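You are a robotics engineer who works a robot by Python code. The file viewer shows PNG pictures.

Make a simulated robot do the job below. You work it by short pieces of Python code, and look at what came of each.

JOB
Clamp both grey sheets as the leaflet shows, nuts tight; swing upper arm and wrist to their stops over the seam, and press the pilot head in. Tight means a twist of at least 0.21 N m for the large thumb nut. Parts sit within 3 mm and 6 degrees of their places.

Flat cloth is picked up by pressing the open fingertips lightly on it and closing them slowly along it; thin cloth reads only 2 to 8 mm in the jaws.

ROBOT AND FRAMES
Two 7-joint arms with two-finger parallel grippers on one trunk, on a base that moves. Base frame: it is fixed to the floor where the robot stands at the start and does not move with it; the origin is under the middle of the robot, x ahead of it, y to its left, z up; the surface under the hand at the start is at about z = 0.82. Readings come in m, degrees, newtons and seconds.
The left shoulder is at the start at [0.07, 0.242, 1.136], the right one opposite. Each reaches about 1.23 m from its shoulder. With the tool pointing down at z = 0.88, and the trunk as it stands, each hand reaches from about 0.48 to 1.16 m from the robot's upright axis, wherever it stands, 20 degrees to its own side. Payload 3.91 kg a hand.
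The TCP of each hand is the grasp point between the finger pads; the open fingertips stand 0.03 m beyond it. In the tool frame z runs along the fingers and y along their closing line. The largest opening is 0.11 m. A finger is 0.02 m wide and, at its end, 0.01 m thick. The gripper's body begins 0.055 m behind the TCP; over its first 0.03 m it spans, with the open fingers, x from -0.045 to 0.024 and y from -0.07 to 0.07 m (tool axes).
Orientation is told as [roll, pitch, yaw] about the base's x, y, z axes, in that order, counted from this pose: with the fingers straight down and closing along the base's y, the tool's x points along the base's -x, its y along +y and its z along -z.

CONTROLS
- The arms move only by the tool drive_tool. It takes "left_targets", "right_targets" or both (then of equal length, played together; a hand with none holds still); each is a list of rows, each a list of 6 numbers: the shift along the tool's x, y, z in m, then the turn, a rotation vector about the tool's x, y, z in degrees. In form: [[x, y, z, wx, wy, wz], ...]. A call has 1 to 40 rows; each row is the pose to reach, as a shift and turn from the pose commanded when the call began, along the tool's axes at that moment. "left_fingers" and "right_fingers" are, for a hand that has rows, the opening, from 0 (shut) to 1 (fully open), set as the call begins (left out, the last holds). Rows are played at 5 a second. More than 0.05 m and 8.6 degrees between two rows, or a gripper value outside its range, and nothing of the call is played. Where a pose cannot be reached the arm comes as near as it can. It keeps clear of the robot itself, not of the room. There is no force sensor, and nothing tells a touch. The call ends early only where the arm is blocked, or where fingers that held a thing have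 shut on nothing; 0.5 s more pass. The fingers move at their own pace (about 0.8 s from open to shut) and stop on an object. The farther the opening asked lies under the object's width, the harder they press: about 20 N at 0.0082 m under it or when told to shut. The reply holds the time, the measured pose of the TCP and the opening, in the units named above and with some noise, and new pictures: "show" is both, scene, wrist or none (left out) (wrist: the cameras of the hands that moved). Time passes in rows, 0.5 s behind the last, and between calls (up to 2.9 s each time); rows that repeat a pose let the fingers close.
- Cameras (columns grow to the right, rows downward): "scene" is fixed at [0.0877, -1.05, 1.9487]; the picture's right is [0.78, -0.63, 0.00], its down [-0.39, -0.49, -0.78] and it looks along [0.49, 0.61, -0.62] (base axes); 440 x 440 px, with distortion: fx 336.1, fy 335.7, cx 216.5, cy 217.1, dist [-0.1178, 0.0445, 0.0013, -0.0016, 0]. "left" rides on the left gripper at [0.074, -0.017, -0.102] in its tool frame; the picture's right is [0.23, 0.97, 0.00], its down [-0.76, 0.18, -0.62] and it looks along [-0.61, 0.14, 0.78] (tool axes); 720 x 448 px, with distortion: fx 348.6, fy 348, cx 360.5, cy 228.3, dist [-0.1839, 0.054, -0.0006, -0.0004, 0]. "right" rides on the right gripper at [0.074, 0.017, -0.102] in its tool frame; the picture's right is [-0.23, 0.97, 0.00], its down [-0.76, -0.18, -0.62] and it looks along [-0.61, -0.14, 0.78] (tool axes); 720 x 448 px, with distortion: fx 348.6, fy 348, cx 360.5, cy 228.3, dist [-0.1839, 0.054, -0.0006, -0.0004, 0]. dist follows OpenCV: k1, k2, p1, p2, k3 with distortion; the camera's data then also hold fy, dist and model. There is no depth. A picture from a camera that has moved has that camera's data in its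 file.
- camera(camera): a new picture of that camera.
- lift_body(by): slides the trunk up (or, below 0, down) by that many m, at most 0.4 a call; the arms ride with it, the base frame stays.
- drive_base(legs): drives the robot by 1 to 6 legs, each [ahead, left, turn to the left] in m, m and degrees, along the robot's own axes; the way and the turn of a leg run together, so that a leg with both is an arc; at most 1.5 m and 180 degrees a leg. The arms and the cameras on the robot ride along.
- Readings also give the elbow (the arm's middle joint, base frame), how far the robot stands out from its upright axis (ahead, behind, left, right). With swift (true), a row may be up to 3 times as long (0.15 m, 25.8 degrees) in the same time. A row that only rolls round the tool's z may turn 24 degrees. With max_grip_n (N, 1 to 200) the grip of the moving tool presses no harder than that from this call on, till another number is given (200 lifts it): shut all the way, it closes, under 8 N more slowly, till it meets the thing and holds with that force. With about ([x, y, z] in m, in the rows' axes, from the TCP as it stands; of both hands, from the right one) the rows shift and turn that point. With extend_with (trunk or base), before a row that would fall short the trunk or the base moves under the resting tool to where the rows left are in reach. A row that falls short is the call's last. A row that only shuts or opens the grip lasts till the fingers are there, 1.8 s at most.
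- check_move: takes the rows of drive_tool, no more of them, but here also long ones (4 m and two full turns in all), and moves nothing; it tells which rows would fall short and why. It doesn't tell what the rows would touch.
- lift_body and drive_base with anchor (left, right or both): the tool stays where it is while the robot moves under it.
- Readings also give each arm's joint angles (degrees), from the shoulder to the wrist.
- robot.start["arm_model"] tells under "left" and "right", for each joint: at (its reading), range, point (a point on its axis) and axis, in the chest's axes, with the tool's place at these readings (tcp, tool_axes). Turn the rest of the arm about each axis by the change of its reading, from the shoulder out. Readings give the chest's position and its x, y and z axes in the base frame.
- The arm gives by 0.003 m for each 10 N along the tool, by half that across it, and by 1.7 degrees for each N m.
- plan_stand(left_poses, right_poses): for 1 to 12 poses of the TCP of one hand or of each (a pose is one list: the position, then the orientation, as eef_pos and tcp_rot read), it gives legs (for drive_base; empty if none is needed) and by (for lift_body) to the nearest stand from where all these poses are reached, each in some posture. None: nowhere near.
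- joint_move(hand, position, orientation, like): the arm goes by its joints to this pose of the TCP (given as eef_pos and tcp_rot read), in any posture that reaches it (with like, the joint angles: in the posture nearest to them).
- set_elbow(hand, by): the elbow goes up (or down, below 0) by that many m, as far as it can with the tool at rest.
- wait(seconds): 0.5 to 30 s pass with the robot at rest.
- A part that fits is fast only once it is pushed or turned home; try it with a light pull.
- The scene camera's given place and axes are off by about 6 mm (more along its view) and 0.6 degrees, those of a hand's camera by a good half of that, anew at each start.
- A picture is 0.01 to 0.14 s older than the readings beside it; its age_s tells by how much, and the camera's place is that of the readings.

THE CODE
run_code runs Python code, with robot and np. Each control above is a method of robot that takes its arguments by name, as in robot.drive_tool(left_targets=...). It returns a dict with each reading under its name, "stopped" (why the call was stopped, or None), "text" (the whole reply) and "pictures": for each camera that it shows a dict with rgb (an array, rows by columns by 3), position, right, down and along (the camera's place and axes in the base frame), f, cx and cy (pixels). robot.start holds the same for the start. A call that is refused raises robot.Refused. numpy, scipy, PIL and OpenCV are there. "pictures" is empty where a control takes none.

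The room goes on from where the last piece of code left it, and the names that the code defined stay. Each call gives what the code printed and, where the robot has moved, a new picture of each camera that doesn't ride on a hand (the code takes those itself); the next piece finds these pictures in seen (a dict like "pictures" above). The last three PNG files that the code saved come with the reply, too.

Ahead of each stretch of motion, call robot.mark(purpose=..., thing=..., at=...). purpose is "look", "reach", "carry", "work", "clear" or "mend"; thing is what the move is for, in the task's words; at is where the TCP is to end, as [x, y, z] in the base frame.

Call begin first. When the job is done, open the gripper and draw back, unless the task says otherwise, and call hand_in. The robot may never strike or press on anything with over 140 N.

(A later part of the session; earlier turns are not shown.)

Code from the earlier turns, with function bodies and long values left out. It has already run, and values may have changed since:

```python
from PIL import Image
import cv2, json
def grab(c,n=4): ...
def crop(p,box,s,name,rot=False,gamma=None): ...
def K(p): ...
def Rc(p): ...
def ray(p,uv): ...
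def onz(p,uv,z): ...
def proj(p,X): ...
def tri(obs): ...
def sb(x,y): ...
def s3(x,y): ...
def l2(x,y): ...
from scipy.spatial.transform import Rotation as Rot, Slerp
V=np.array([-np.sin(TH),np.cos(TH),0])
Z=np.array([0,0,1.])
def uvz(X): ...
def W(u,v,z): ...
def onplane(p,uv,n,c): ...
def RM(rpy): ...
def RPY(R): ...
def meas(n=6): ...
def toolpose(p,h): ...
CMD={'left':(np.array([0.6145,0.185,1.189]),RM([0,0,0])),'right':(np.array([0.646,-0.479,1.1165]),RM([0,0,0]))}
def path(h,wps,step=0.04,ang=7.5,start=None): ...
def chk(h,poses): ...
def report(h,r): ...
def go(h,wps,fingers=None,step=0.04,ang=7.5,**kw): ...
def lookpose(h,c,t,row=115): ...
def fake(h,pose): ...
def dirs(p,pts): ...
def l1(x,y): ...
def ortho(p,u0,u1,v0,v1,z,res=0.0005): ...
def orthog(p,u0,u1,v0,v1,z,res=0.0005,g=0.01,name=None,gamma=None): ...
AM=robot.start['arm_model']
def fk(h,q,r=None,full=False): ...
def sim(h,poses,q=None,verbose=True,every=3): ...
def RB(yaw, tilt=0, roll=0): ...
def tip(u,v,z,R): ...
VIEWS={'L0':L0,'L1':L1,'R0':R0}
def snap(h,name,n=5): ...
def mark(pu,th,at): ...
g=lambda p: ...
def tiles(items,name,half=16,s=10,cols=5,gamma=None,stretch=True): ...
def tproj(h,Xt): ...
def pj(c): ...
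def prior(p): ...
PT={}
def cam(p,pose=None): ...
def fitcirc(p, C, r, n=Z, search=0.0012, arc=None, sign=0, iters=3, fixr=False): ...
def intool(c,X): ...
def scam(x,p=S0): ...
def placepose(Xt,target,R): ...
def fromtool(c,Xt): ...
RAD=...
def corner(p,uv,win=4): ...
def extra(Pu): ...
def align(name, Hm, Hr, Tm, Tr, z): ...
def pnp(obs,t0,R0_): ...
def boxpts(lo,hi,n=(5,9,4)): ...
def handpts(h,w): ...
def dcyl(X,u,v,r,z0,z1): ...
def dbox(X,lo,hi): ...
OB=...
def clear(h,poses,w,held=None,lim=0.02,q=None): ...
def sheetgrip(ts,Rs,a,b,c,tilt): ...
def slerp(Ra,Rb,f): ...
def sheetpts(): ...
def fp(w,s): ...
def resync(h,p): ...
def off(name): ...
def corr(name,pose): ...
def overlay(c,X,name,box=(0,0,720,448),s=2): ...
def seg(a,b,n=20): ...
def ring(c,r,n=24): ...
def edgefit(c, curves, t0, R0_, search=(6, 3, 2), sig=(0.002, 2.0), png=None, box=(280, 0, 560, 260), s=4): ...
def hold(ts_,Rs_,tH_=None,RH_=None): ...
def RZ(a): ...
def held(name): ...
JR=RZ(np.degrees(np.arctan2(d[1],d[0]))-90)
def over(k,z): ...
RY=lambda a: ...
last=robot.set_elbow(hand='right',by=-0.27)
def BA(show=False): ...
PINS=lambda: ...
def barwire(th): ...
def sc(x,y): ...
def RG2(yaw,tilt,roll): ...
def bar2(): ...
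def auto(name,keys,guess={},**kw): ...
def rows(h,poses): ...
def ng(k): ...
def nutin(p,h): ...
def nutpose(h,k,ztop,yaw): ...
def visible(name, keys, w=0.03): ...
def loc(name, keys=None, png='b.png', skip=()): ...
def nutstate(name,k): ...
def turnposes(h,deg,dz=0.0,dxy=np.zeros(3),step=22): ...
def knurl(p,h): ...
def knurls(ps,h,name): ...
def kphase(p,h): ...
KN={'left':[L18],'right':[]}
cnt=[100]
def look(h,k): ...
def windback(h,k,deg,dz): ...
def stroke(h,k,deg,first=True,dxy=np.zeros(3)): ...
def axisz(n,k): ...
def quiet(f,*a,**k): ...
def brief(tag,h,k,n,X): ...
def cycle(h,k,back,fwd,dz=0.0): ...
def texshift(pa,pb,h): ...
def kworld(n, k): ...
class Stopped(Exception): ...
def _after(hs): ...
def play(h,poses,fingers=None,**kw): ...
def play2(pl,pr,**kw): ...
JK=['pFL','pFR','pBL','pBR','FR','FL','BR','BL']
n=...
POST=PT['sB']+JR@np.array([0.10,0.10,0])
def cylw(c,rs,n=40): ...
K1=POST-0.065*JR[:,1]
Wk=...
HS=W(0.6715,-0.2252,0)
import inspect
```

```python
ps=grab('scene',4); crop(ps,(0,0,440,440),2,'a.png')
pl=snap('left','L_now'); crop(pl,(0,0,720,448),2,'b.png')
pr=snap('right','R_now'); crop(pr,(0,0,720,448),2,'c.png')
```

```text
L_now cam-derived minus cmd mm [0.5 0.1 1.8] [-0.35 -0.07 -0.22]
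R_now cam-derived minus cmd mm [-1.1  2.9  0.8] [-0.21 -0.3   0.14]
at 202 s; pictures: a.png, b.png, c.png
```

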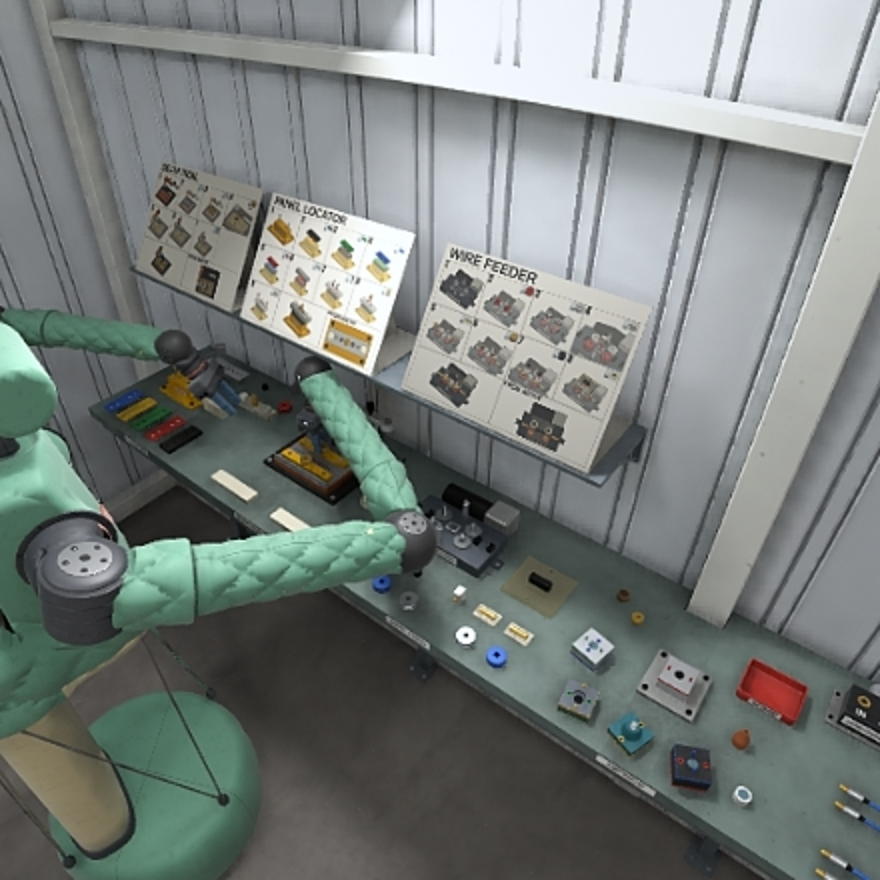

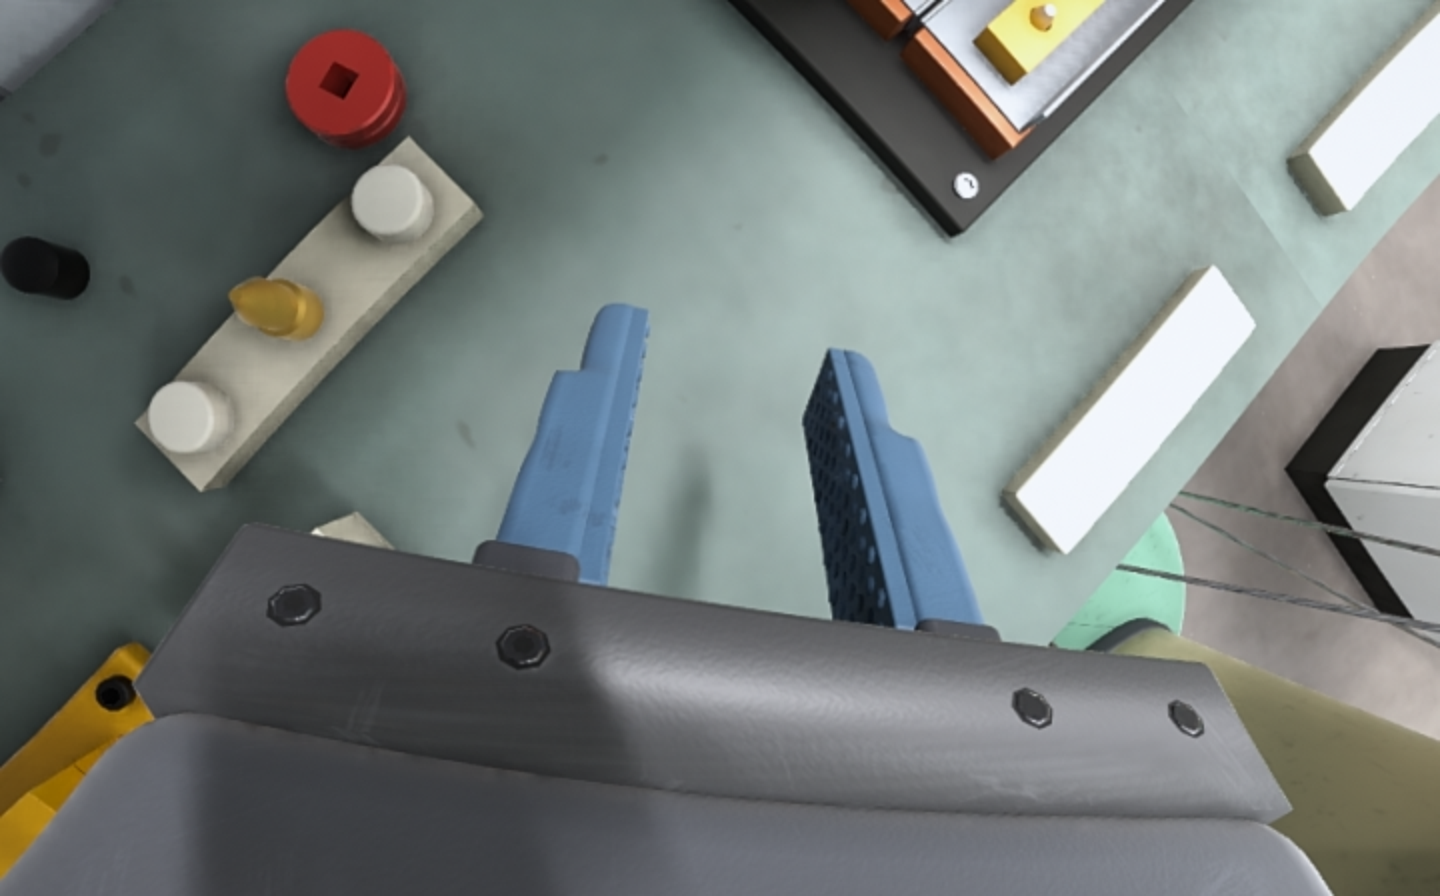

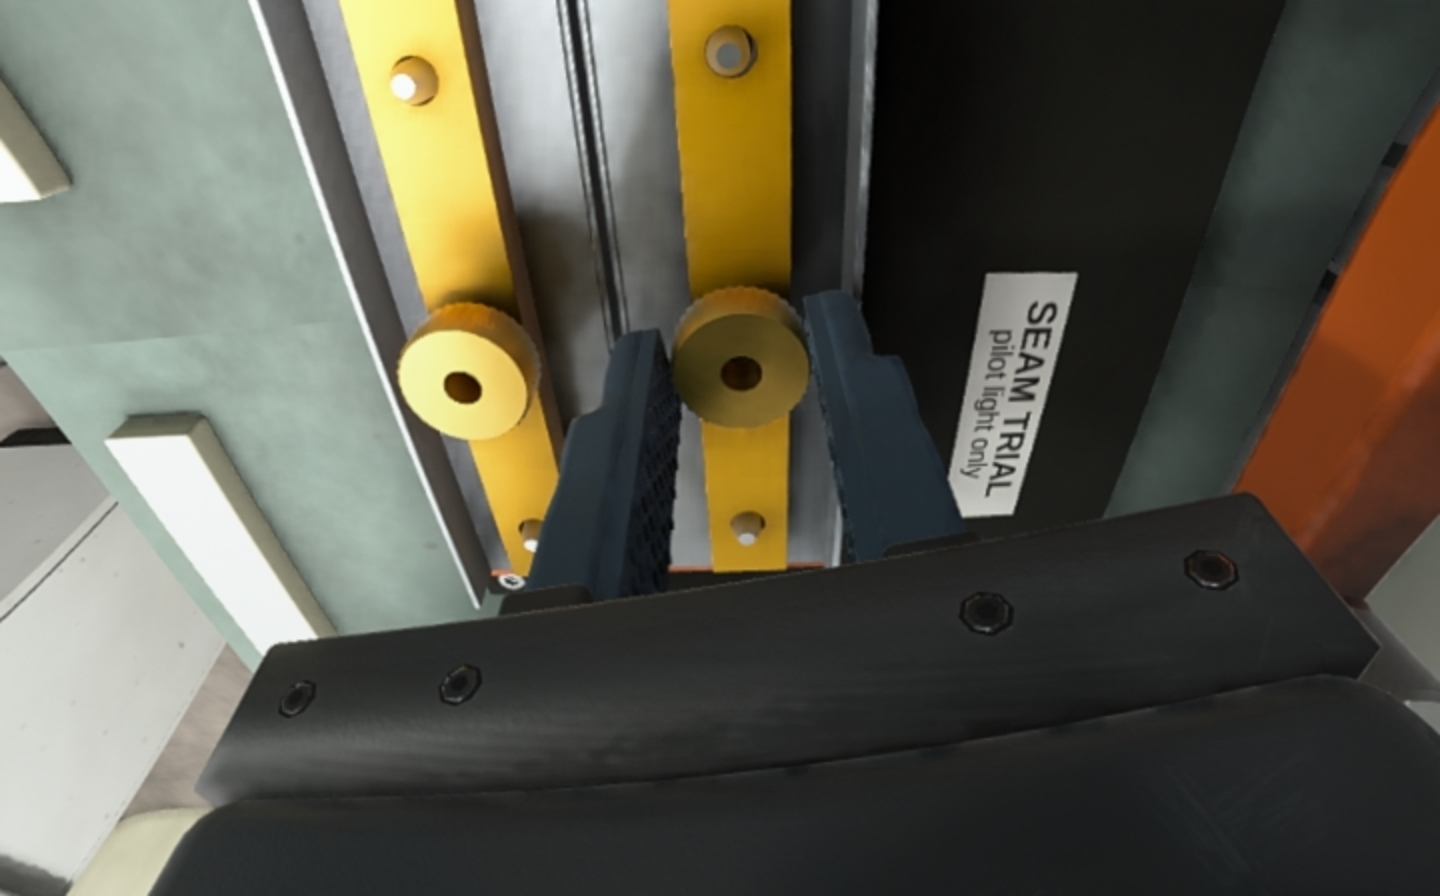

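```python
for k,p in VIEWS.items():
    try:
        c=cam(k); 
        vis=lambda X:(lambda q,d:(0<q[0]<720 and 0<q[1]<300 and d>0))(proj(c,X)[0],(X-c['position'])@c['along']/np.linalg.norm(X-c['position'])-0.55)
        print(k,p['hand'],np.round(uvz(c['position']),3),np.round(uvz(c['along']),2),'head' if vis(W(0.6715,-0.2252,0.9)) else '', 'ring' if vis(W(0.803,-0.17,0.955)) else '','k1' if vis(W(0.802,-0.005,0.96)) else '','post' if vis(W(0.802,0.06,0.94)) else '')
    except Exception as e: print(k,'err',e)
import os
print(sorted(os.listdir('.')))
```

```text
L0 left [0.562 0.039 1.289] [ 0.62  0.   -0.78] head ring k1 post
L1 left [0.482 0.569 1.429] [ 0.96  0.07 -0.26]    
R0 right [ 0.45  -0.584  1.218] [ 0.56 -0.28 -0.78]    
L2 left [0.538 0.074 1.172] [ 0.06  0.48 -0.87]    
L3 left [0.549 0.05  1.078] [-0.14  0.3  -0.94]    
L3b left [0.55  0.049 1.078] [-0.14  0.3  -0.94]    
L4 left [0.541 0.041 0.986] [-0.14  0.38 -0.91]    
L5 left [0.541 0.039 0.985] [-0.14  0.38 -0.91]    
L6 left [ 0.628 -0.05   1.028] [-0.14  0.39 -0.91]    
L7 left [ 0.742 -0.074  1.023] [-0.16  0.39 -0.91]    
L8 left [ 0.746 -0.073  1.027] [-0.14  0.38 -0.91]    
R1 right [ 0.447 -0.564  1.21 ] [ 0.58 -0.25 -0.78]    
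L9 left [ 0.743 -0.066  1.03 ] [-0.14  0.39 -0.91]   k1 
R2 right [ 0.51  -0.18   1.036] [ 0.74  0.36 -0.56] head   post
L10 left [0.62  0.177 1.037] [-0.14  0.53 -0.84]    
R3 right [ 0.628 -0.114  0.978] [ 0.71  0.47 -0.53]    
R4 right [ 0.63  -0.101  0.951] [ 0.71  0.47 -0.53]    
R5 right [ 0.63  -0.1    0.951] [ 0.71  0.47 -0.53]    
R6 right [ 0.709 -0.156  0.976] [ 0.14  0.92 -0.38]    
R7 right [ 0.713 -0.158  0.958] [ 0.14  0.92 -0.37]    
R8 right [ 0.713 -0.157  0.95 ] [ 0.14  0.92 -0.37]    
R9 right [ 0.713 -0.157  0.935] [ 0.14  0.91 -0.38]    
R10 right [ 0.713 -0.157  0.934] [ 0.14  0.92 -0.38]    
R11 right [ 0.508 -0.189  1.015] [ 0.14  0.43 -0.89]    
R12 right [ 0.51  -0.191  0.982] [ 0.14  0.44 -0.89]    
R13 right [ 0.511 -0.191  0.982] [ 0.13  0.44 -0.89]    
R14 right [ 0.615 -0.001  1.041] [-0.12 -0.43 -0.89]    
R15 right [ 0.63  -0.     1.021] [-0.13 -0.44 -0.89]    
R16 right [ 0.628 -0.001  1.01 ] [-0.12 -0.43 -0.89]    
R17 right [ 0.629 -0.001  1.003] [-0.13 -0.43 -0.89]    
R18 right [ 0.628 -0.002  0.997] [-0.13 -0.43 -0.9 ]    
R19 right [ 0.628 -0.     0.996] [-0.13 -0.43 -0.89]    
R20 right [ 0.628 -0.     1.024] [-0.13 -0.43 -0.89]    
R21 right [ 0.58  -0.127  0.995] [-0.14 -0.43 -0.89] head   
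R22 right [ 0.58  -0.128  0.995] [-0.14 -0.43 -0.89] head   
R23 right [ 0.579 -0.128  0.97 ] [-0.14 -0.43 -0.89]    
R24 right [ 0.579 -0.127  0.97 ] [-0.14 -0.43 -0.89]    
R25 right [0.694 0.003 1.028] [-0.14 -0.43 -0.89]    
R26 right [0.716 0.001 1.022] [-0.14 -0.43 -0.89]    
R27 right [0.716 0.003 1.011] [-0.14 -0.43 -0.89]    
R28 right [0.716 0.002 1.   ] [-0.14 -0.43 -0.89]    
R29 right [0.716 0.001 1.026] [-0.14 -0.43 -0.89]    
R30 right [ 0.742 -0.842  1.009] [-0.11 -0.79 -0.61]    
R31 right [ 0.785 -0.893  0.956] [-0.12 -0.76 -0.64]    
R32 right [ 0.785 -0.895  0.938] [-0.12 -0.77 -0.63]    
R33 right [ 0.786 -0.896  0.938] [-0.12 -0.77 -0.63]    
R34 right [ 0.766 -0.876  0.982] [-0.12 -0.77 -0.63]    
R35 right [0.629 0.064 0.998] [-0.08 -0.77 -0.63]    
R36 right [0.645 0.058 0.991] [-0.08 -0.77 -0.63]    
R37 right [0.645 0.061 0.989] [-0.08 -0.77 -0.63]    
R38 right [0.646 0.061 0.981] [-0.08 -0.77 -0.63]    
R39 right [0.645 0.061 0.969] [-0.08 -0.77 -0.63]    
R40 right [0.646 0.061 0.997] [-0.09 -0.77 -0.64]    
L11 left [0.775 0.443 0.991] [-0.14  0.6  -0.79]    
R41 right [ 0.653 -0.995  0.994] [ 0.15  0.61 -0.78]    
L12 left [0.776 0.443 0.96 ] [-0.14  0.6  -0.79]    
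R42 right [ 0.655 -0.996  0.96 ] [ 0.14  0.61 -0.78]    
L13 left [0.776 0.443 0.959] [-0.14  0.6  -0.79]    
R43 right [ 0.654 -0.996  0.96 ] [ 0.14  0.61 -0.78]    
L14 left [0.624 0.057 1.02 ] [ 0.01 -0.63 -0.78]    
L15 left [0.639 0.037 1.011] [ 0.01 -0.62 -0.79]    
L16 left [0.638 0.037 1.006] [ 0.01 -0.62 -0.78]    
L17 left [ 0.662 -0.117  1.004] [-0.14  0.61 -0.78]    
L18 left [0.607 0.03  1.004] [ 0.26 -0.57 -0.78]    
L101 left [0.641 0.037 1.005] [-0.01 -0.62 -0.79]    
L102 left [0.607 0.03  1.003] [ 0.26 -0.57 -0.78]    
L103 left [0.641 0.038 1.002] [-0.01 -0.62 -0.79]    
L104 left [0.642 0.038 1.003] [-0.01 -0.62 -0.79]    
L105 left [0.608 0.03  1.001] [ 0.26 -0.56 -0.78]    
L106 left [0.642 0.038 1.002] [-0.01 -0.62 -0.79]    
L107 left [0.642 0.037 1.002] [-0.01 -0.62 -0.79]    
L108 left [ 0.661 -0.117  1.001] [-0.13  0.61 -0.78]    
L109 left [0.608 0.03  1.001] [ 0.26 -0.57 -0.78]    
L110 left [0.642 0.038 1.002] [-0.01 -0.62 -0.79]    
L111 left [0.642 0.038 1.002] [-0.01 -0.62 -0.79]    
L112 left [ 0.718 -0.064  1.001] [-0.59  0.19 -0.78]    
L113 left [ 0.6   -0.106  1.001] [ 0.35  0.51 -0.78]    
L114 left [ 0.585 -0.094  1.   ] [ 0.47  0.41 -0.78]    
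L115 left [ 0.574 -0.079  1.   ] [ 0.55  0.29 -0.78]    
R116 right [ 0.659 -0.249  1.034] [-0.6  -0.19 -0.78]    
R117 right [ 0.763 -0.124  1.016] [-0.53 -0.37 -0.76] head   
Ra right [ 0.744 -0.218  1.022] [-0.59 -0.31 -0.75] head   
La left [ 0.574 -0.077  1.019] [ 0.53  0.31 -0.79]    
Rb right [ 0.664 -0.238  1.033] [-0.55 -0.3  -0.78]    
Lb left [0.642 0.222 1.076] [-0.14 -0.05 -0.99]    
R118 right [ 0.752 -0.002  1.016] [-0.46 -0.42 -0.78]    
R119 right [0.755 0.014 1.013] [-0.46 -0.43 -0.78]    
R120 right [0.755 0.015 1.008] [-0.45 -0.43 -0.78]    
R121 right [ 0.711 -0.116  1.007] [-0.03  0.62 -0.78]    
R122 right [0.731 0.031 1.006] [-0.26 -0.57 -0.78]    
R123 right [0.757 0.013 1.006] [-0.47 -0.41 -0.78]    
R124 right [0.757 0.013 1.005] [-0.47 -0.42 -0.78]    
R125 right [0.731 0.03  1.004] [-0.27 -0.57 -0.78]    
R126 right [0.758 0.014 1.005] [-0.47 -0.41 -0.78]    
R127 right [0.757 0.014 1.005] [-0.47 -0.41 -0.78]    
R128 right [0.732 0.03  1.004] [-0.27 -0.57 -0.78]    
R129 right [0.758 0.014 1.004] [-0.47 -0.41 -0.78]    
R130 right [0.758 0.014 1.004] [-0.47 -0.41 -0.78]    
R131 right [0.731 0.031 1.002] [-0.27 -0.57 -0.78]    
R132 right [ 0.777 -0.055  1.002] [-0.6   0.16 -0.78]    
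R133 right [ 0.777 -0.056  1.002] [-0.6   0.16 -0.78]    
R134 right [0.638 0.001 1.001] [ 0.52 -0.36 -0.78]    
R135 right [0.649 0.015 1.001] [ 0.41 -0.47 -0.78]    
R136 right [0.664 0.026 1.001] [ 0.29 -0.56 -0.78]    
R137 right [0.682 0.034 1.001] [ 0.14 -0.62 -0.78]    
R138 right [0.701 0.037 1.002] [-0.03 -0.63 -0.78]    
L_now left [0.643 0.222 1.077] [-0.14 -0.05 -0.99]    
R_now right [0.702 0.037 1.002] [-0.03 -0.63 -0.78]    
['.link', '.mark', '.new', '.shown', 'a.png', 'b.png', 'c.png', 'left0.png', 'now.json', 'pics', 'printed.txt', 'right0.png', 'scene0.png']
at 202 s; pictures: none, as the robot has not moved
```

```python
crop(VIEWS['L1'],(0,0,720,448),2,'a.png'); crop(VIEWS['L0'],(0,0,720,448),2,'b.png'); crop(VIEWS['R2'],(0,0,720,448),2,'c.png')
```

```text
at 202 s; pictures: a.png, b.png, c.png
```

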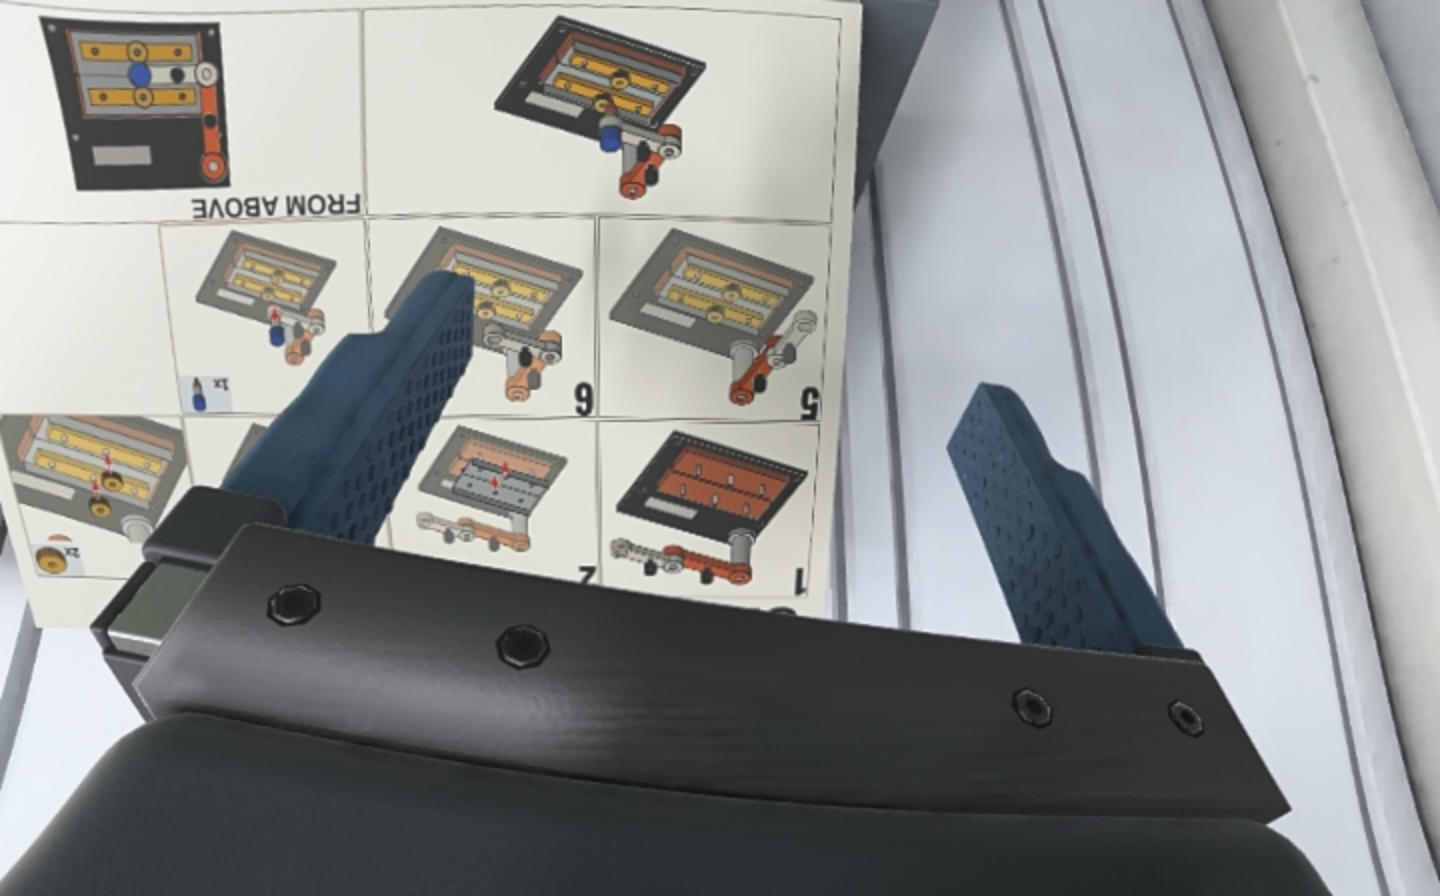

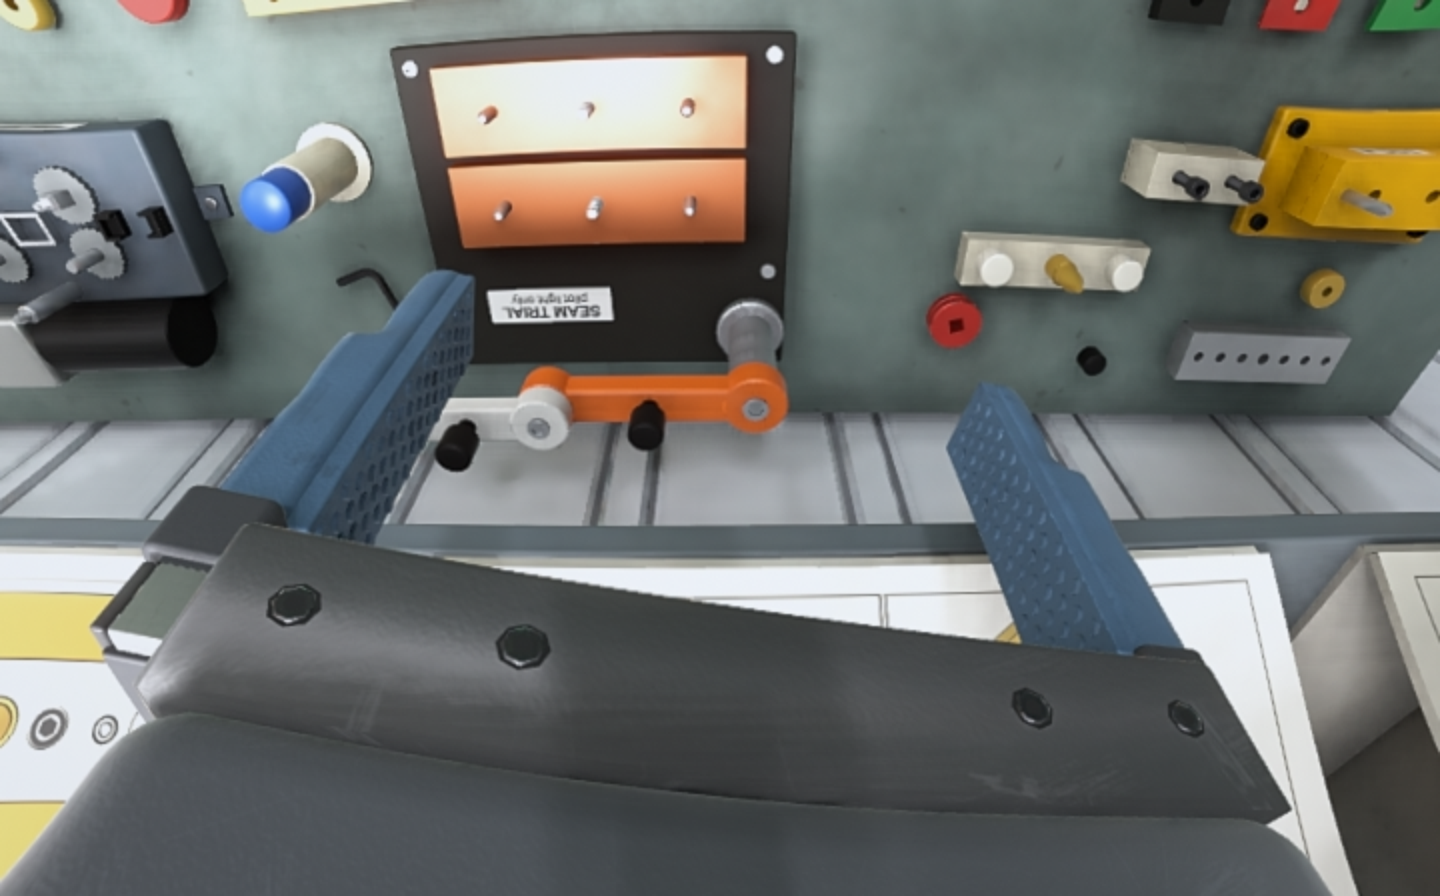

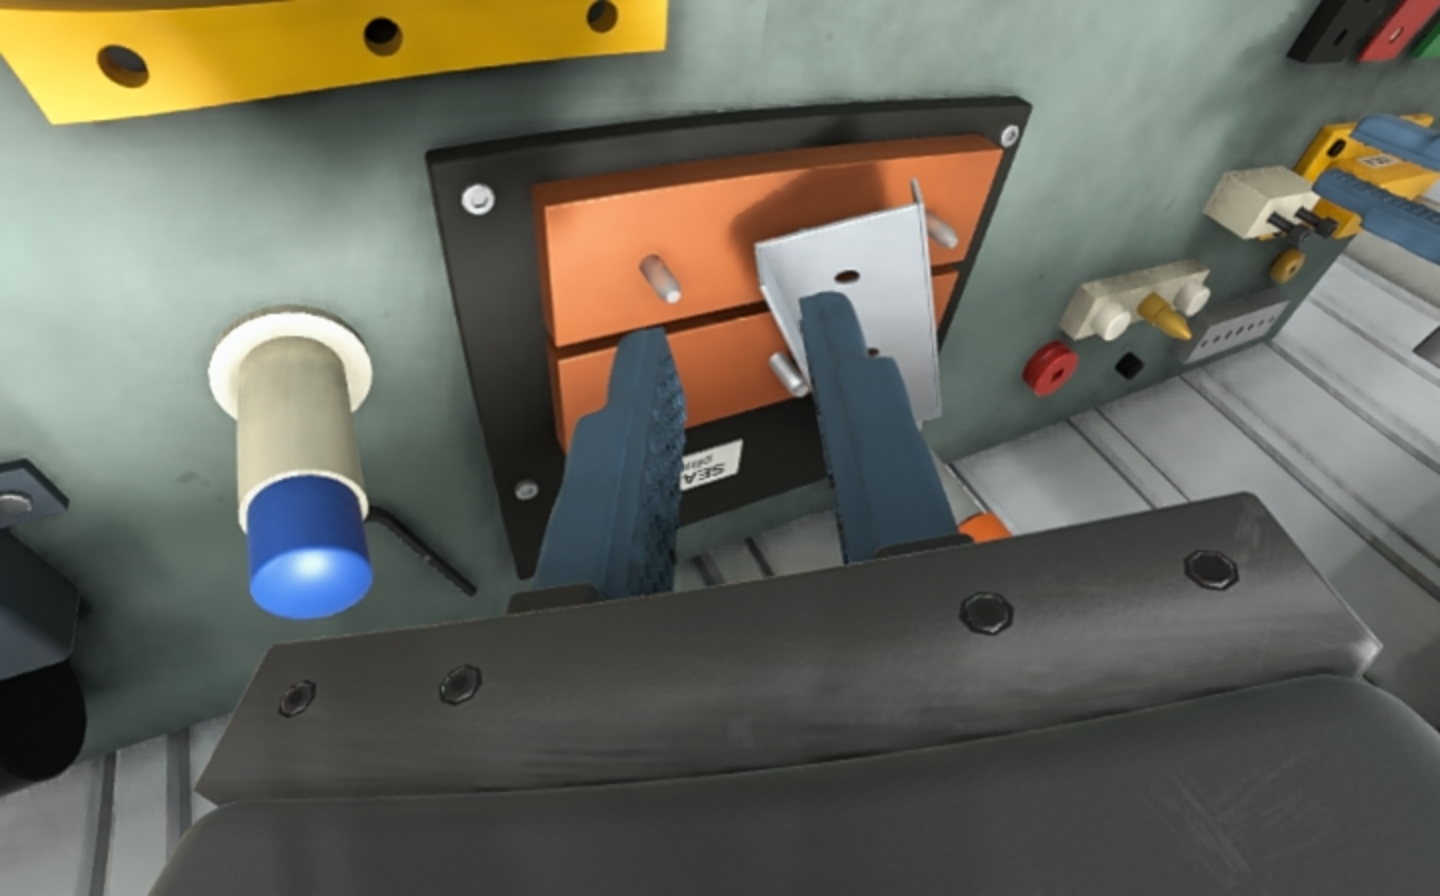

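```python
crop(VIEWS['L1'],(80,105,185,212),9,'a.png',rot=True); crop(VIEWS['L1'],(190,0,420,212),5,'b.png',rot=True); crop(VIEWS['Ra'],(0,0,720,448),2,'c.png')
```

```text
at 202 s; pictures: a.png, b.png, c.png
```

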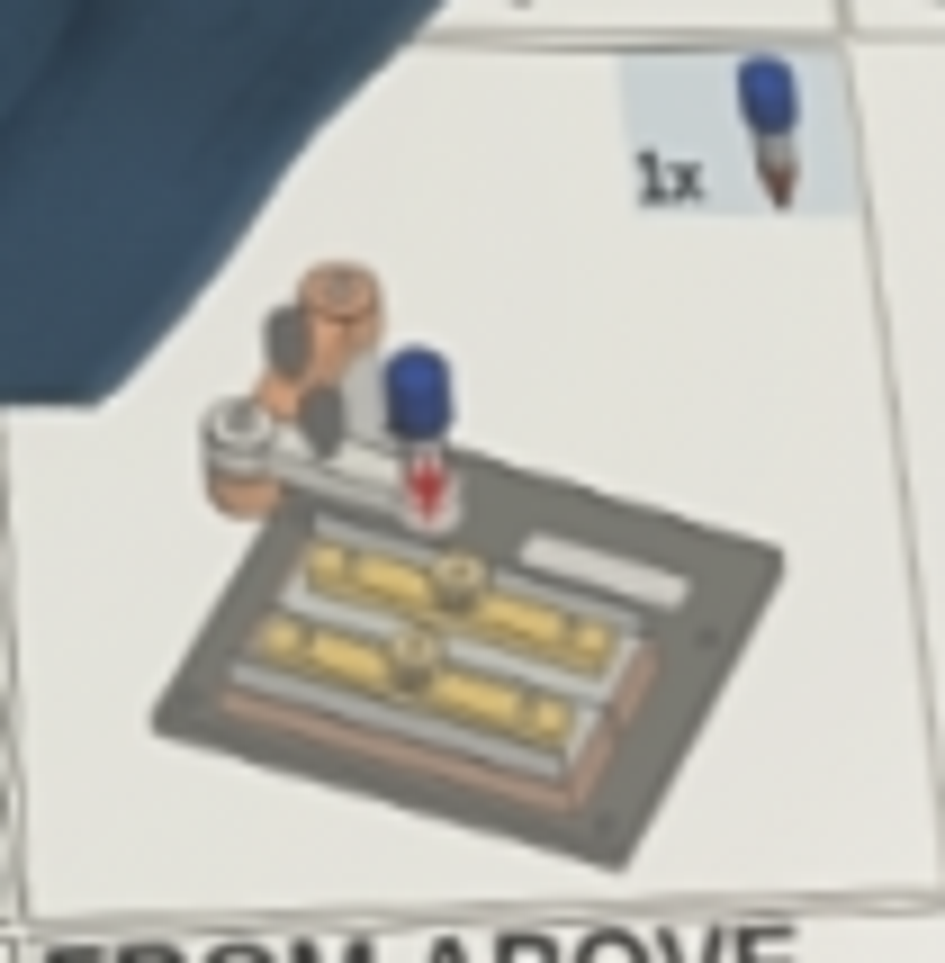

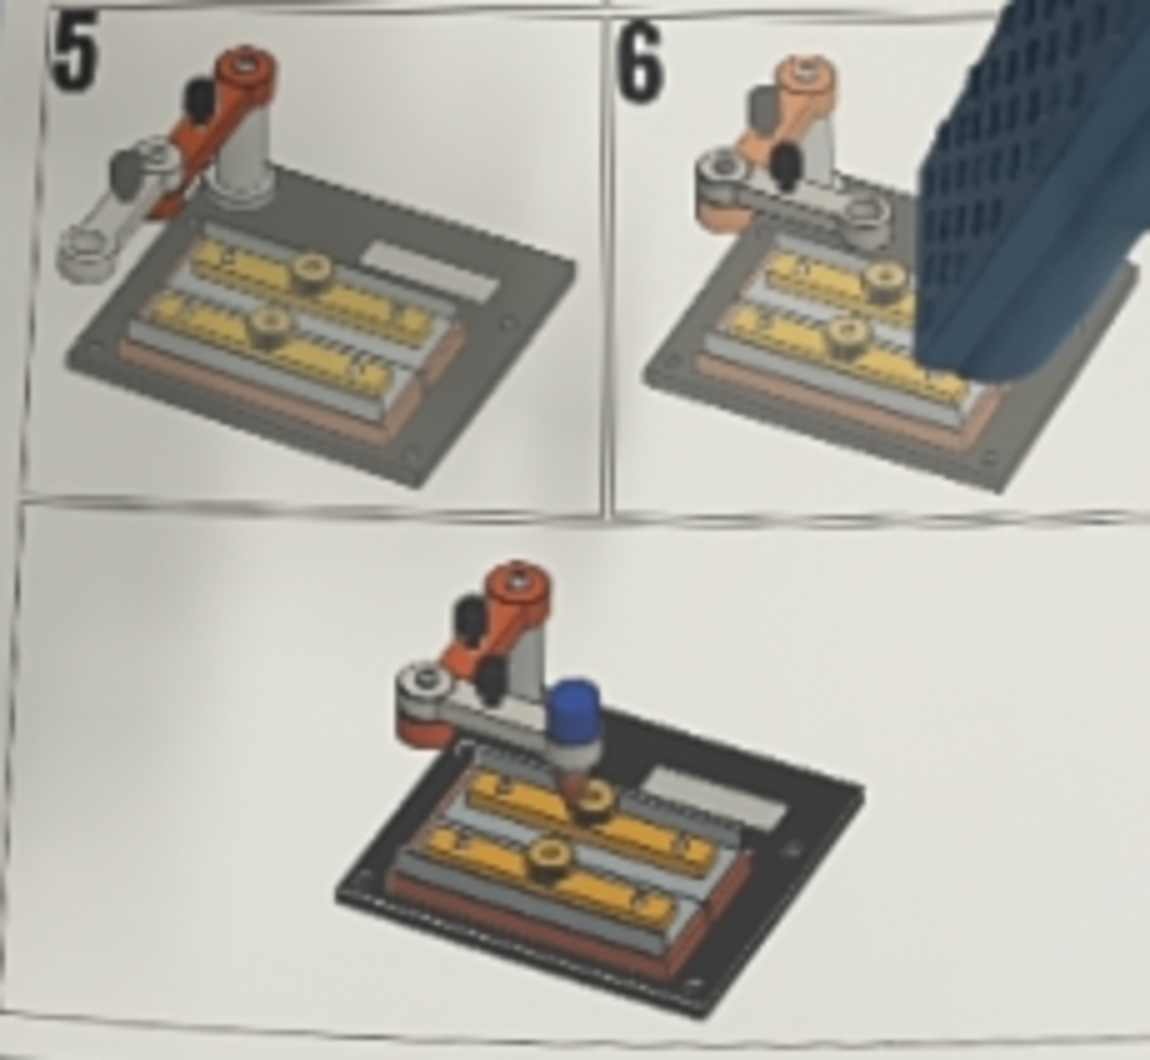

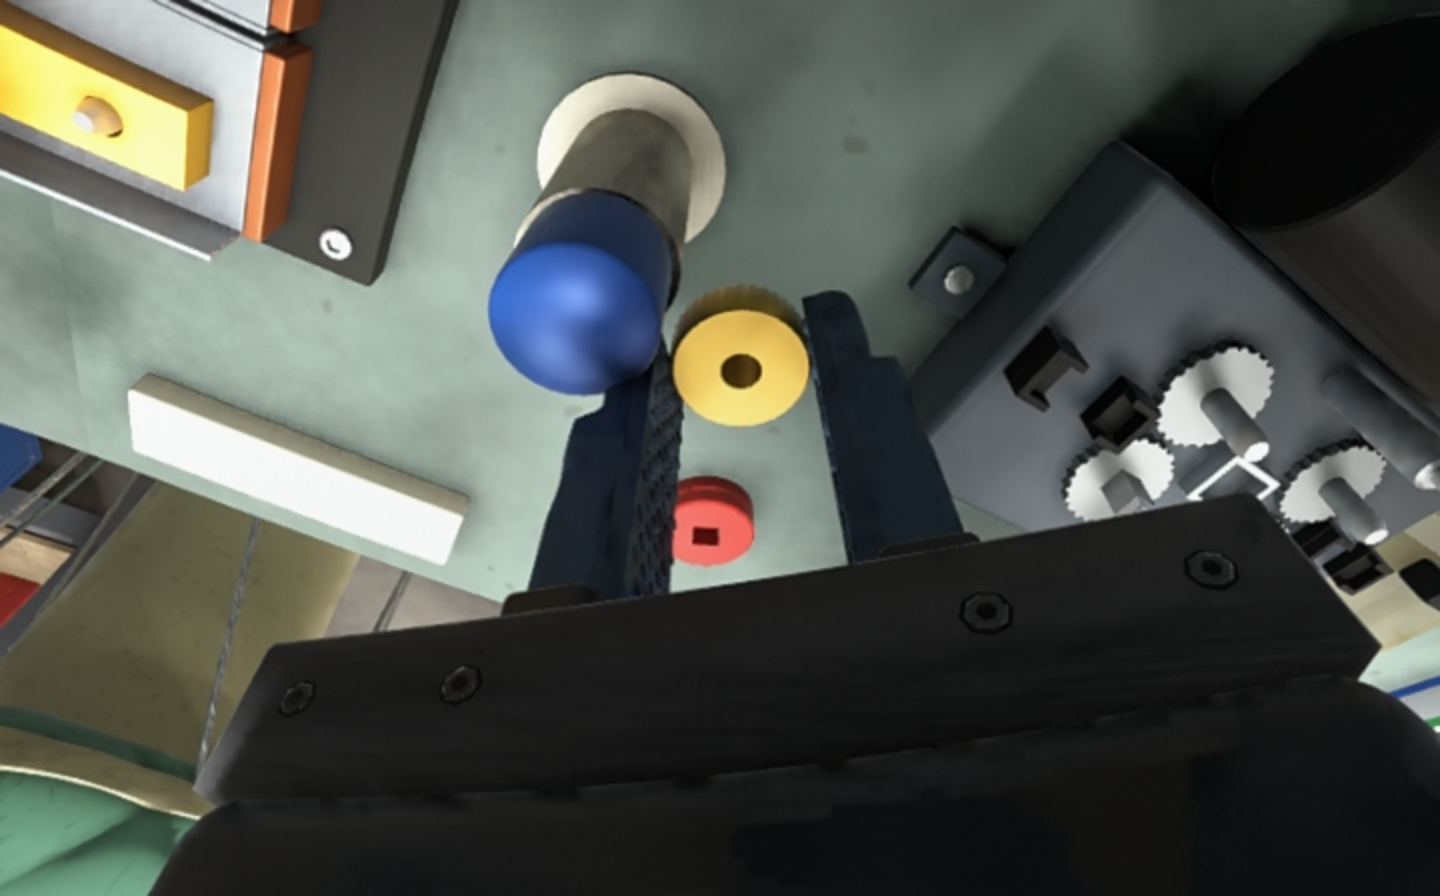

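```python
OB['nutB']=(dcyl,(0.7024,-0.0402,0.015,0.86,0.879))
p,R=CMD['right']
Rh=RB(0,-35)
def lean(R,deg): return Rot.from_rotvec(-np.radians(deg)*V).as_matrix()@R   # wrist toward -U
print(uvz(-lean(RB(0),35)[:,2]),uvz(-Rh[:,2]))
R1=lean(RB(-72),5); R2=lean(RB(-50),16); R3=lean(RB(-22),28)
wps=[(p+Z*0.017,R,0.009),tip(0.690,-0.075,0.890,R1),tip(0.655,-0.135,0.905,R2),tip(0.632,-0.19,0.93,R3),tip(0.640,-0.2252,0.945,Rh)]
PR=path('right',wps,0.035,8)
q=clear('right',PR,0.037,lim=0.03); sim('right',PR); chk('right',PR)
print(AM['right']['range'])
```

```text
[-0.5736 -0.      0.8192] [-0.5736 -0.      0.8192]
clear: fing-nutB 3@0, forearm-shelf 9@3, neck-shelf 9@3, fing-flB 13@0, fing-nutF 16@2, fing-sB 17@0, fing-barB 17@0, body-hub 19@0, forearm-leaf 22@3, neck-leaf 22@3, fing-pFR 24@4, fing-head 24@12, fing-barF 26@0, body-link2 27@0, fing-sF 28@0, fing-pBR 30@4 | n 15 q [ 85.  45. -87. 131.  54. -81.  74.] elbow [ 0.324 -0.688  1.11 ]
2 q [  76.   19.  -77.  104.   76. -100.  144.] elbow [ 0.474 -0.503  1.025] wrist [ 0.687 -0.058  1.108] res 0.0
5 q [ 77.  26. -79. 113.  71. -96. 131.] elbow [ 0.442 -0.56   1.039] wrist [ 0.632 -0.103  1.114] res 0.0
8 q [ 79.  33. -81. 121.  65. -92. 115.] elbow [ 0.403 -0.612  1.059] wrist [ 0.578 -0.147  1.119] res 0.0
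11 q [ 81.  40. -83. 129.  59. -87.  96.] elbow [ 0.358 -0.659  1.085] wrist [ 0.529 -0.19   1.124] res 0.0
14 q [ 85.  45. -87. 131.  54. -81.  74.] elbow [ 0.324 -0.688  1.11 ] wrist [ 0.514 -0.225  1.125] res 0.0
every row is in reach
[[-66.0, 170.0], [-23.0, 147.0], [-147.0, 147.0], [2.0, 144.0], [-164.0, 164.0], [-115.0, 115.0], [-172.0, 172.0]]
at 202 s; pictures: scene
```

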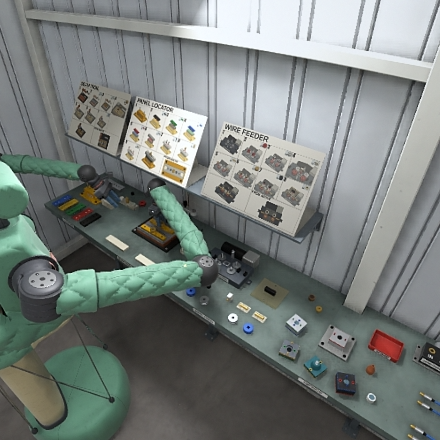

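```python
p,R=CMD['right']
R1=lean(RB(-75),5)
wps=[(p+Z*0.011-0.012*R[:,0],R,0.009),tip(0.697,-0.082,0.884,R1),tip(0.658,-0.135,0.903,R2),tip(0.630,-0.19,0.932,R3),tip(0.640,-0.2252,0.946,Rh)]
PR=path('right',wps,0.035,8)
q=clear('right',PR,0.039,lim=0.03)
mark('clear','rear large thumb nut',PR[-1][0])
r=play('right',[CMD['right']],fingers=0.355)
assert r['right_width']>0.036
r=play('right',PR)
pr=snap('right','R140'); crop(pr,(0,0,720,448),2,'a.png',rot=True)
```

```text
clear: fing-nutB 4@0, fing-flB 10@0, fing-barB 14@0, forearm-shelf 15@2, neck-shelf 15@2, fing-nutF 16@0, fing-sB 17@0, body-hub 19@0, fing-pFR 20@3, fing-barF 24@2, fing-pBR 25@2, body-link2 25@0, fing-head 26@11, fing-sF 27@0, forearm-leaf 27@2, neck-leaf 27@2, fing-copper 28@0 | n 14 q [ 85.  45. -87. 131.  54. -81.  74.] elbow [ 0.324 -0.688  1.112]
t 203.8 stopped None uvz [ 0.7034 -0.0403  0.9015] rot [0.0, -0.3, -66.4] err mm [0.3 0.6 2.2] deg [-0.28 -0.11  0.18] w 0.0391 q [75.2, 16.7, -77.7, 101.8, 77.0, -100.4, 148.6] elbow [ 0.484  -0.4867  1.017 ] chest z 1.1416
t 207.2 stopped None uvz [ 0.6227 -0.224   0.9738] rot [-0.1, -35.1, 13.5] err mm [-0.1  1.2  3.2] deg [-0.06 -0.12  0.24] w 0.0391 q [85.4, 45.0, -86.3, 131.9, 53.8, -82.5, 74.7] elbow [ 0.3282 -0.6939  1.112 ] chest z 1.1412
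R140 cam-derived minus cmd mm [-1.3  0.7  2.6] [-0.17 -0.2   0.09]
at 207 s; pictures: scene, a.png
```

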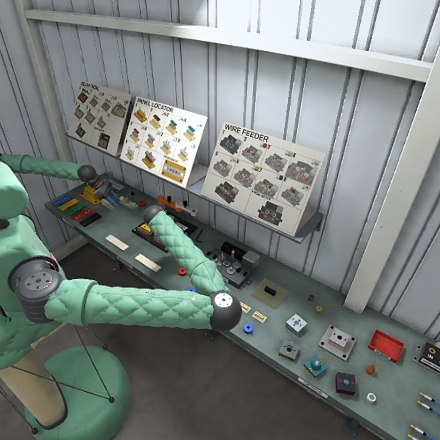

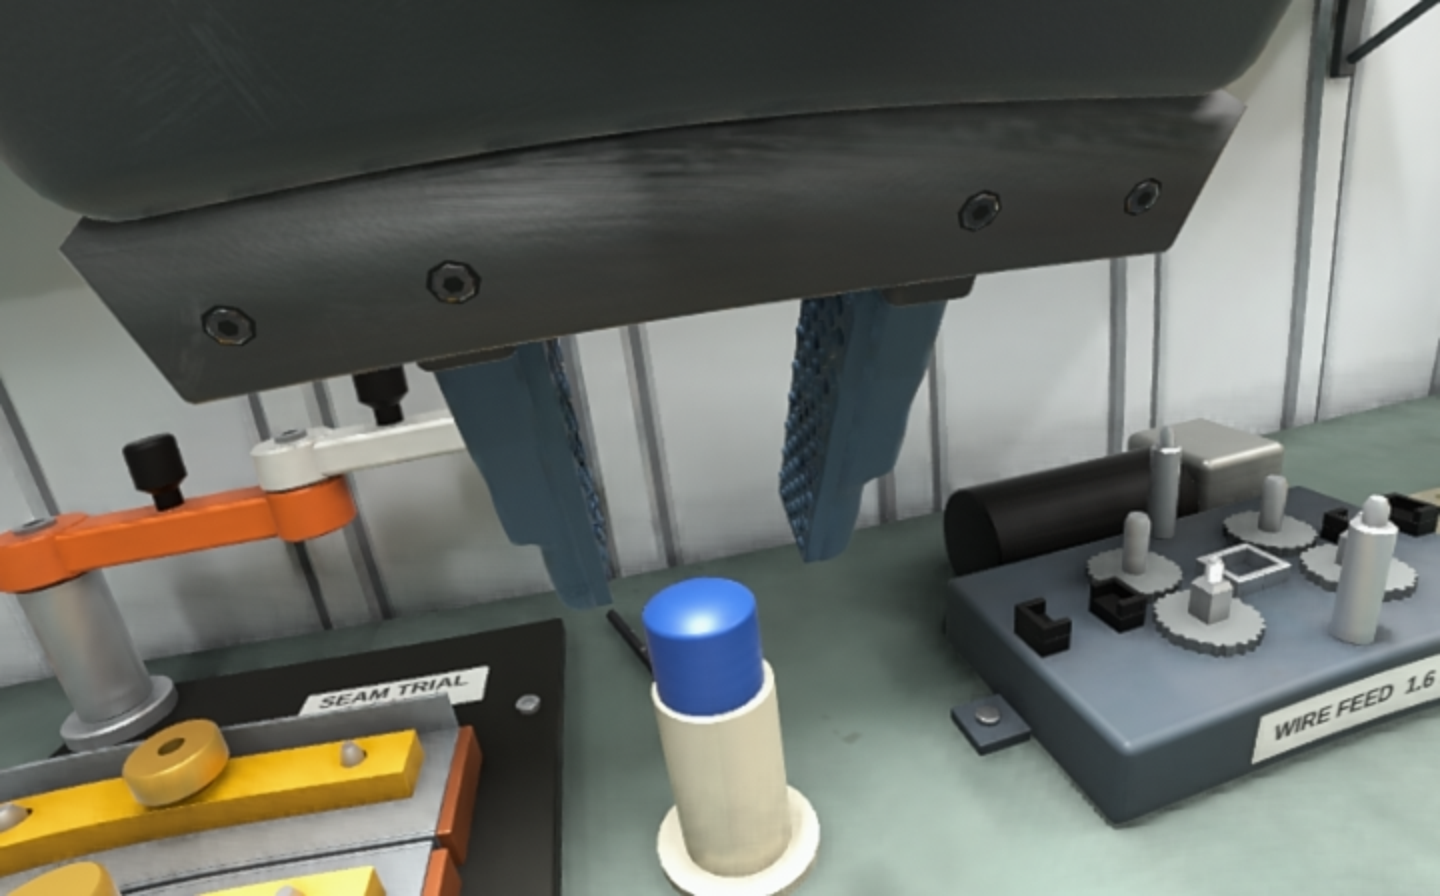

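```python
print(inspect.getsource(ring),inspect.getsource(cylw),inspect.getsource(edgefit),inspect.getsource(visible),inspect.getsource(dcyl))
print(JK,{k:(np.round(uvz(PT[k]),4),RAD.get(k)) for k in PT}); print(uvz(POST),JR)
def RZw(d): return Rot.from_euler('z',d,degrees=True).as_matrix()
JU,JV=JR[:,0],JR[:,1]
def armpts(a1,a2):
    d1=RZw(-a1)@(-JV); d2=RZw(-a1+a2)@(-JV); hub=POST+0.13*d1
    return dict(post=POST,k1=POST+0.065*d1,hub=hub,k2=hub+0.045*d2,ring=hub+0.10*d2)
def circ(C,r,z,n=40):
    t=np.linspace(0,2*np.pi,n,endpoint=False); return np.c_[C[0]+r*np.cos(t),C[1]+r*np.sin(t),np.full(n,z)]
def armwire(a1,a2):
    A=armpts(a1,a2)
    return np.vstack([circ(A['post'],.02,.94),circ(A['k1'],.0105,.943),circ(A['k1'],.0105,.966),circ(A['hub'],.018,.957),circ(A['k2'],.0105,.961),circ(A['k2'],.0105,.985),circ(A['ring'],.016,.955)])
c=cam('R140')
overlay(c,np.vstack([armwire(0,0),[PT[k] for k in JK],circ(PT['sB'],.015,.8785)]),'a.png',(400,0,720,300),4)
Image.open('a.png').rotate(180).save('a.png')
```

```text
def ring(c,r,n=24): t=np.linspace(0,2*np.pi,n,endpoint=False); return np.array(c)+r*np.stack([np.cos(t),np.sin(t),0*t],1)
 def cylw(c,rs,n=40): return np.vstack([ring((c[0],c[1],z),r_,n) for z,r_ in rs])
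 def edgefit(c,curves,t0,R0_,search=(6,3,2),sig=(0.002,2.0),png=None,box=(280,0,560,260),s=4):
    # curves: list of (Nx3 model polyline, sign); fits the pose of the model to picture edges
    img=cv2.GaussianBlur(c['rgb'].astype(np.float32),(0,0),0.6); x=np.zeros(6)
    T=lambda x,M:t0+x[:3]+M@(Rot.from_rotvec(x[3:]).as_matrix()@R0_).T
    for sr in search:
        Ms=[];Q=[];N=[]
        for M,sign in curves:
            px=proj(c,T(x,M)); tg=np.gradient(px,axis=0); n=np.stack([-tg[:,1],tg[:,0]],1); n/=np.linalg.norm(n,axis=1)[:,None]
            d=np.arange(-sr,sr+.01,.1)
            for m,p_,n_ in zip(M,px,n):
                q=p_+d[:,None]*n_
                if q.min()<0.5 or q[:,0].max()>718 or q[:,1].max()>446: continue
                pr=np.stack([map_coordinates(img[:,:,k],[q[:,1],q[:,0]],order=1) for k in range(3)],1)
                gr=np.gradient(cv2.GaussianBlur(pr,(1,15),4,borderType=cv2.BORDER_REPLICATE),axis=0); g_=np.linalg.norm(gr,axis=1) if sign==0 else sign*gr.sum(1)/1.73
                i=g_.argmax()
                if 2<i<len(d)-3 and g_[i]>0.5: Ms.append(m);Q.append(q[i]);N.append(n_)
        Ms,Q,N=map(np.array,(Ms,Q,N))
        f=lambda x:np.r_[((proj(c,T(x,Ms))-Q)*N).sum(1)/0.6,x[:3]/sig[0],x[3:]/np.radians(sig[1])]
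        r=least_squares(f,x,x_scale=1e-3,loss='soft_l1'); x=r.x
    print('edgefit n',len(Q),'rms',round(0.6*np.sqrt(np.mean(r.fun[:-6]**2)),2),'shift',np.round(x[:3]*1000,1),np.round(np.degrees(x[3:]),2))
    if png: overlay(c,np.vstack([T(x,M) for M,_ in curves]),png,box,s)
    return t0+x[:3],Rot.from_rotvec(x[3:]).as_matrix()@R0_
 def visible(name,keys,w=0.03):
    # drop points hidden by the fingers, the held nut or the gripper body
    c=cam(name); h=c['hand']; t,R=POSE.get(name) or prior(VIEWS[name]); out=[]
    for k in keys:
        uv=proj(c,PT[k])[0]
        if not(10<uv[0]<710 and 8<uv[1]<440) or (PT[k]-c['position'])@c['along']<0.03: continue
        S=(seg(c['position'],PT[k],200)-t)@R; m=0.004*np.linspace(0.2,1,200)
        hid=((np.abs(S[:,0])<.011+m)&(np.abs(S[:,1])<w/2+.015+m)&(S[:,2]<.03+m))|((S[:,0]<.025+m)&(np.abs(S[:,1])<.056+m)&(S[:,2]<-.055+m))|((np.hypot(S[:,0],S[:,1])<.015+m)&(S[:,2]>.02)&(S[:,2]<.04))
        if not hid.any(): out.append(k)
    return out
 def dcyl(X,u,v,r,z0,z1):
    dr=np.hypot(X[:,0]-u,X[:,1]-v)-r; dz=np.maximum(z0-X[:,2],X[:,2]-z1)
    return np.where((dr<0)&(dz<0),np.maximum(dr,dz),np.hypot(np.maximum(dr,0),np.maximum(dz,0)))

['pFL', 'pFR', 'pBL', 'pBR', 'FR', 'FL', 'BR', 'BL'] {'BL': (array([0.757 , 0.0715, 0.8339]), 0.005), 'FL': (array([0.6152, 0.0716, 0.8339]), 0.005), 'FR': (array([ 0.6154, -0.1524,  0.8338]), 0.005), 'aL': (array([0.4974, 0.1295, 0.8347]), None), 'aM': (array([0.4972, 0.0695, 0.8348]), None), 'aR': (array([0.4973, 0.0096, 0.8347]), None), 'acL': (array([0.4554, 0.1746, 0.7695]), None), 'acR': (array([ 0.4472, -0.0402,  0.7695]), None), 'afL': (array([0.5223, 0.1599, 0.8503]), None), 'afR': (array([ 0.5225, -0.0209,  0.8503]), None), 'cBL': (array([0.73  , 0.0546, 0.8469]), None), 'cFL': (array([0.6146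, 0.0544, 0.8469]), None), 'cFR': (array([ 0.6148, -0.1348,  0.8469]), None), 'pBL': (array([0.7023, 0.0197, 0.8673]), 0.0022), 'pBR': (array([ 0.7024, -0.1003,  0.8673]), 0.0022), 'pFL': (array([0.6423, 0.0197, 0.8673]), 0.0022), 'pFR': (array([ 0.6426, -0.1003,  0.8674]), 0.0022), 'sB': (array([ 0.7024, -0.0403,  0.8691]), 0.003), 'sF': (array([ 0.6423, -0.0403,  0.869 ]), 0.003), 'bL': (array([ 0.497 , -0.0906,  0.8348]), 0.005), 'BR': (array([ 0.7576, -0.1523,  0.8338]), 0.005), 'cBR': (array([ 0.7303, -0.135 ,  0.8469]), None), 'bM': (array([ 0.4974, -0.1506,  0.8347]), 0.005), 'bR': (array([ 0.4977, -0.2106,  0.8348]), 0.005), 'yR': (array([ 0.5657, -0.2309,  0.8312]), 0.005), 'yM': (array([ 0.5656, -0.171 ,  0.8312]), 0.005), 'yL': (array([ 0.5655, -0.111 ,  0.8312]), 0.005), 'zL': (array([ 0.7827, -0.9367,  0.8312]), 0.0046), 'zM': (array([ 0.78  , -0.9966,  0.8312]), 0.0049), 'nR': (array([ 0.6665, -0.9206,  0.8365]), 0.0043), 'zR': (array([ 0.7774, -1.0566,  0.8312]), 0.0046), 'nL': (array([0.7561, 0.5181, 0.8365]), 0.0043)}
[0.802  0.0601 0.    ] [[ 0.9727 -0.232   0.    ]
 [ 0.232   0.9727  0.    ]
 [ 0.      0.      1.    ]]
at 207 s; pictures: a.png
```

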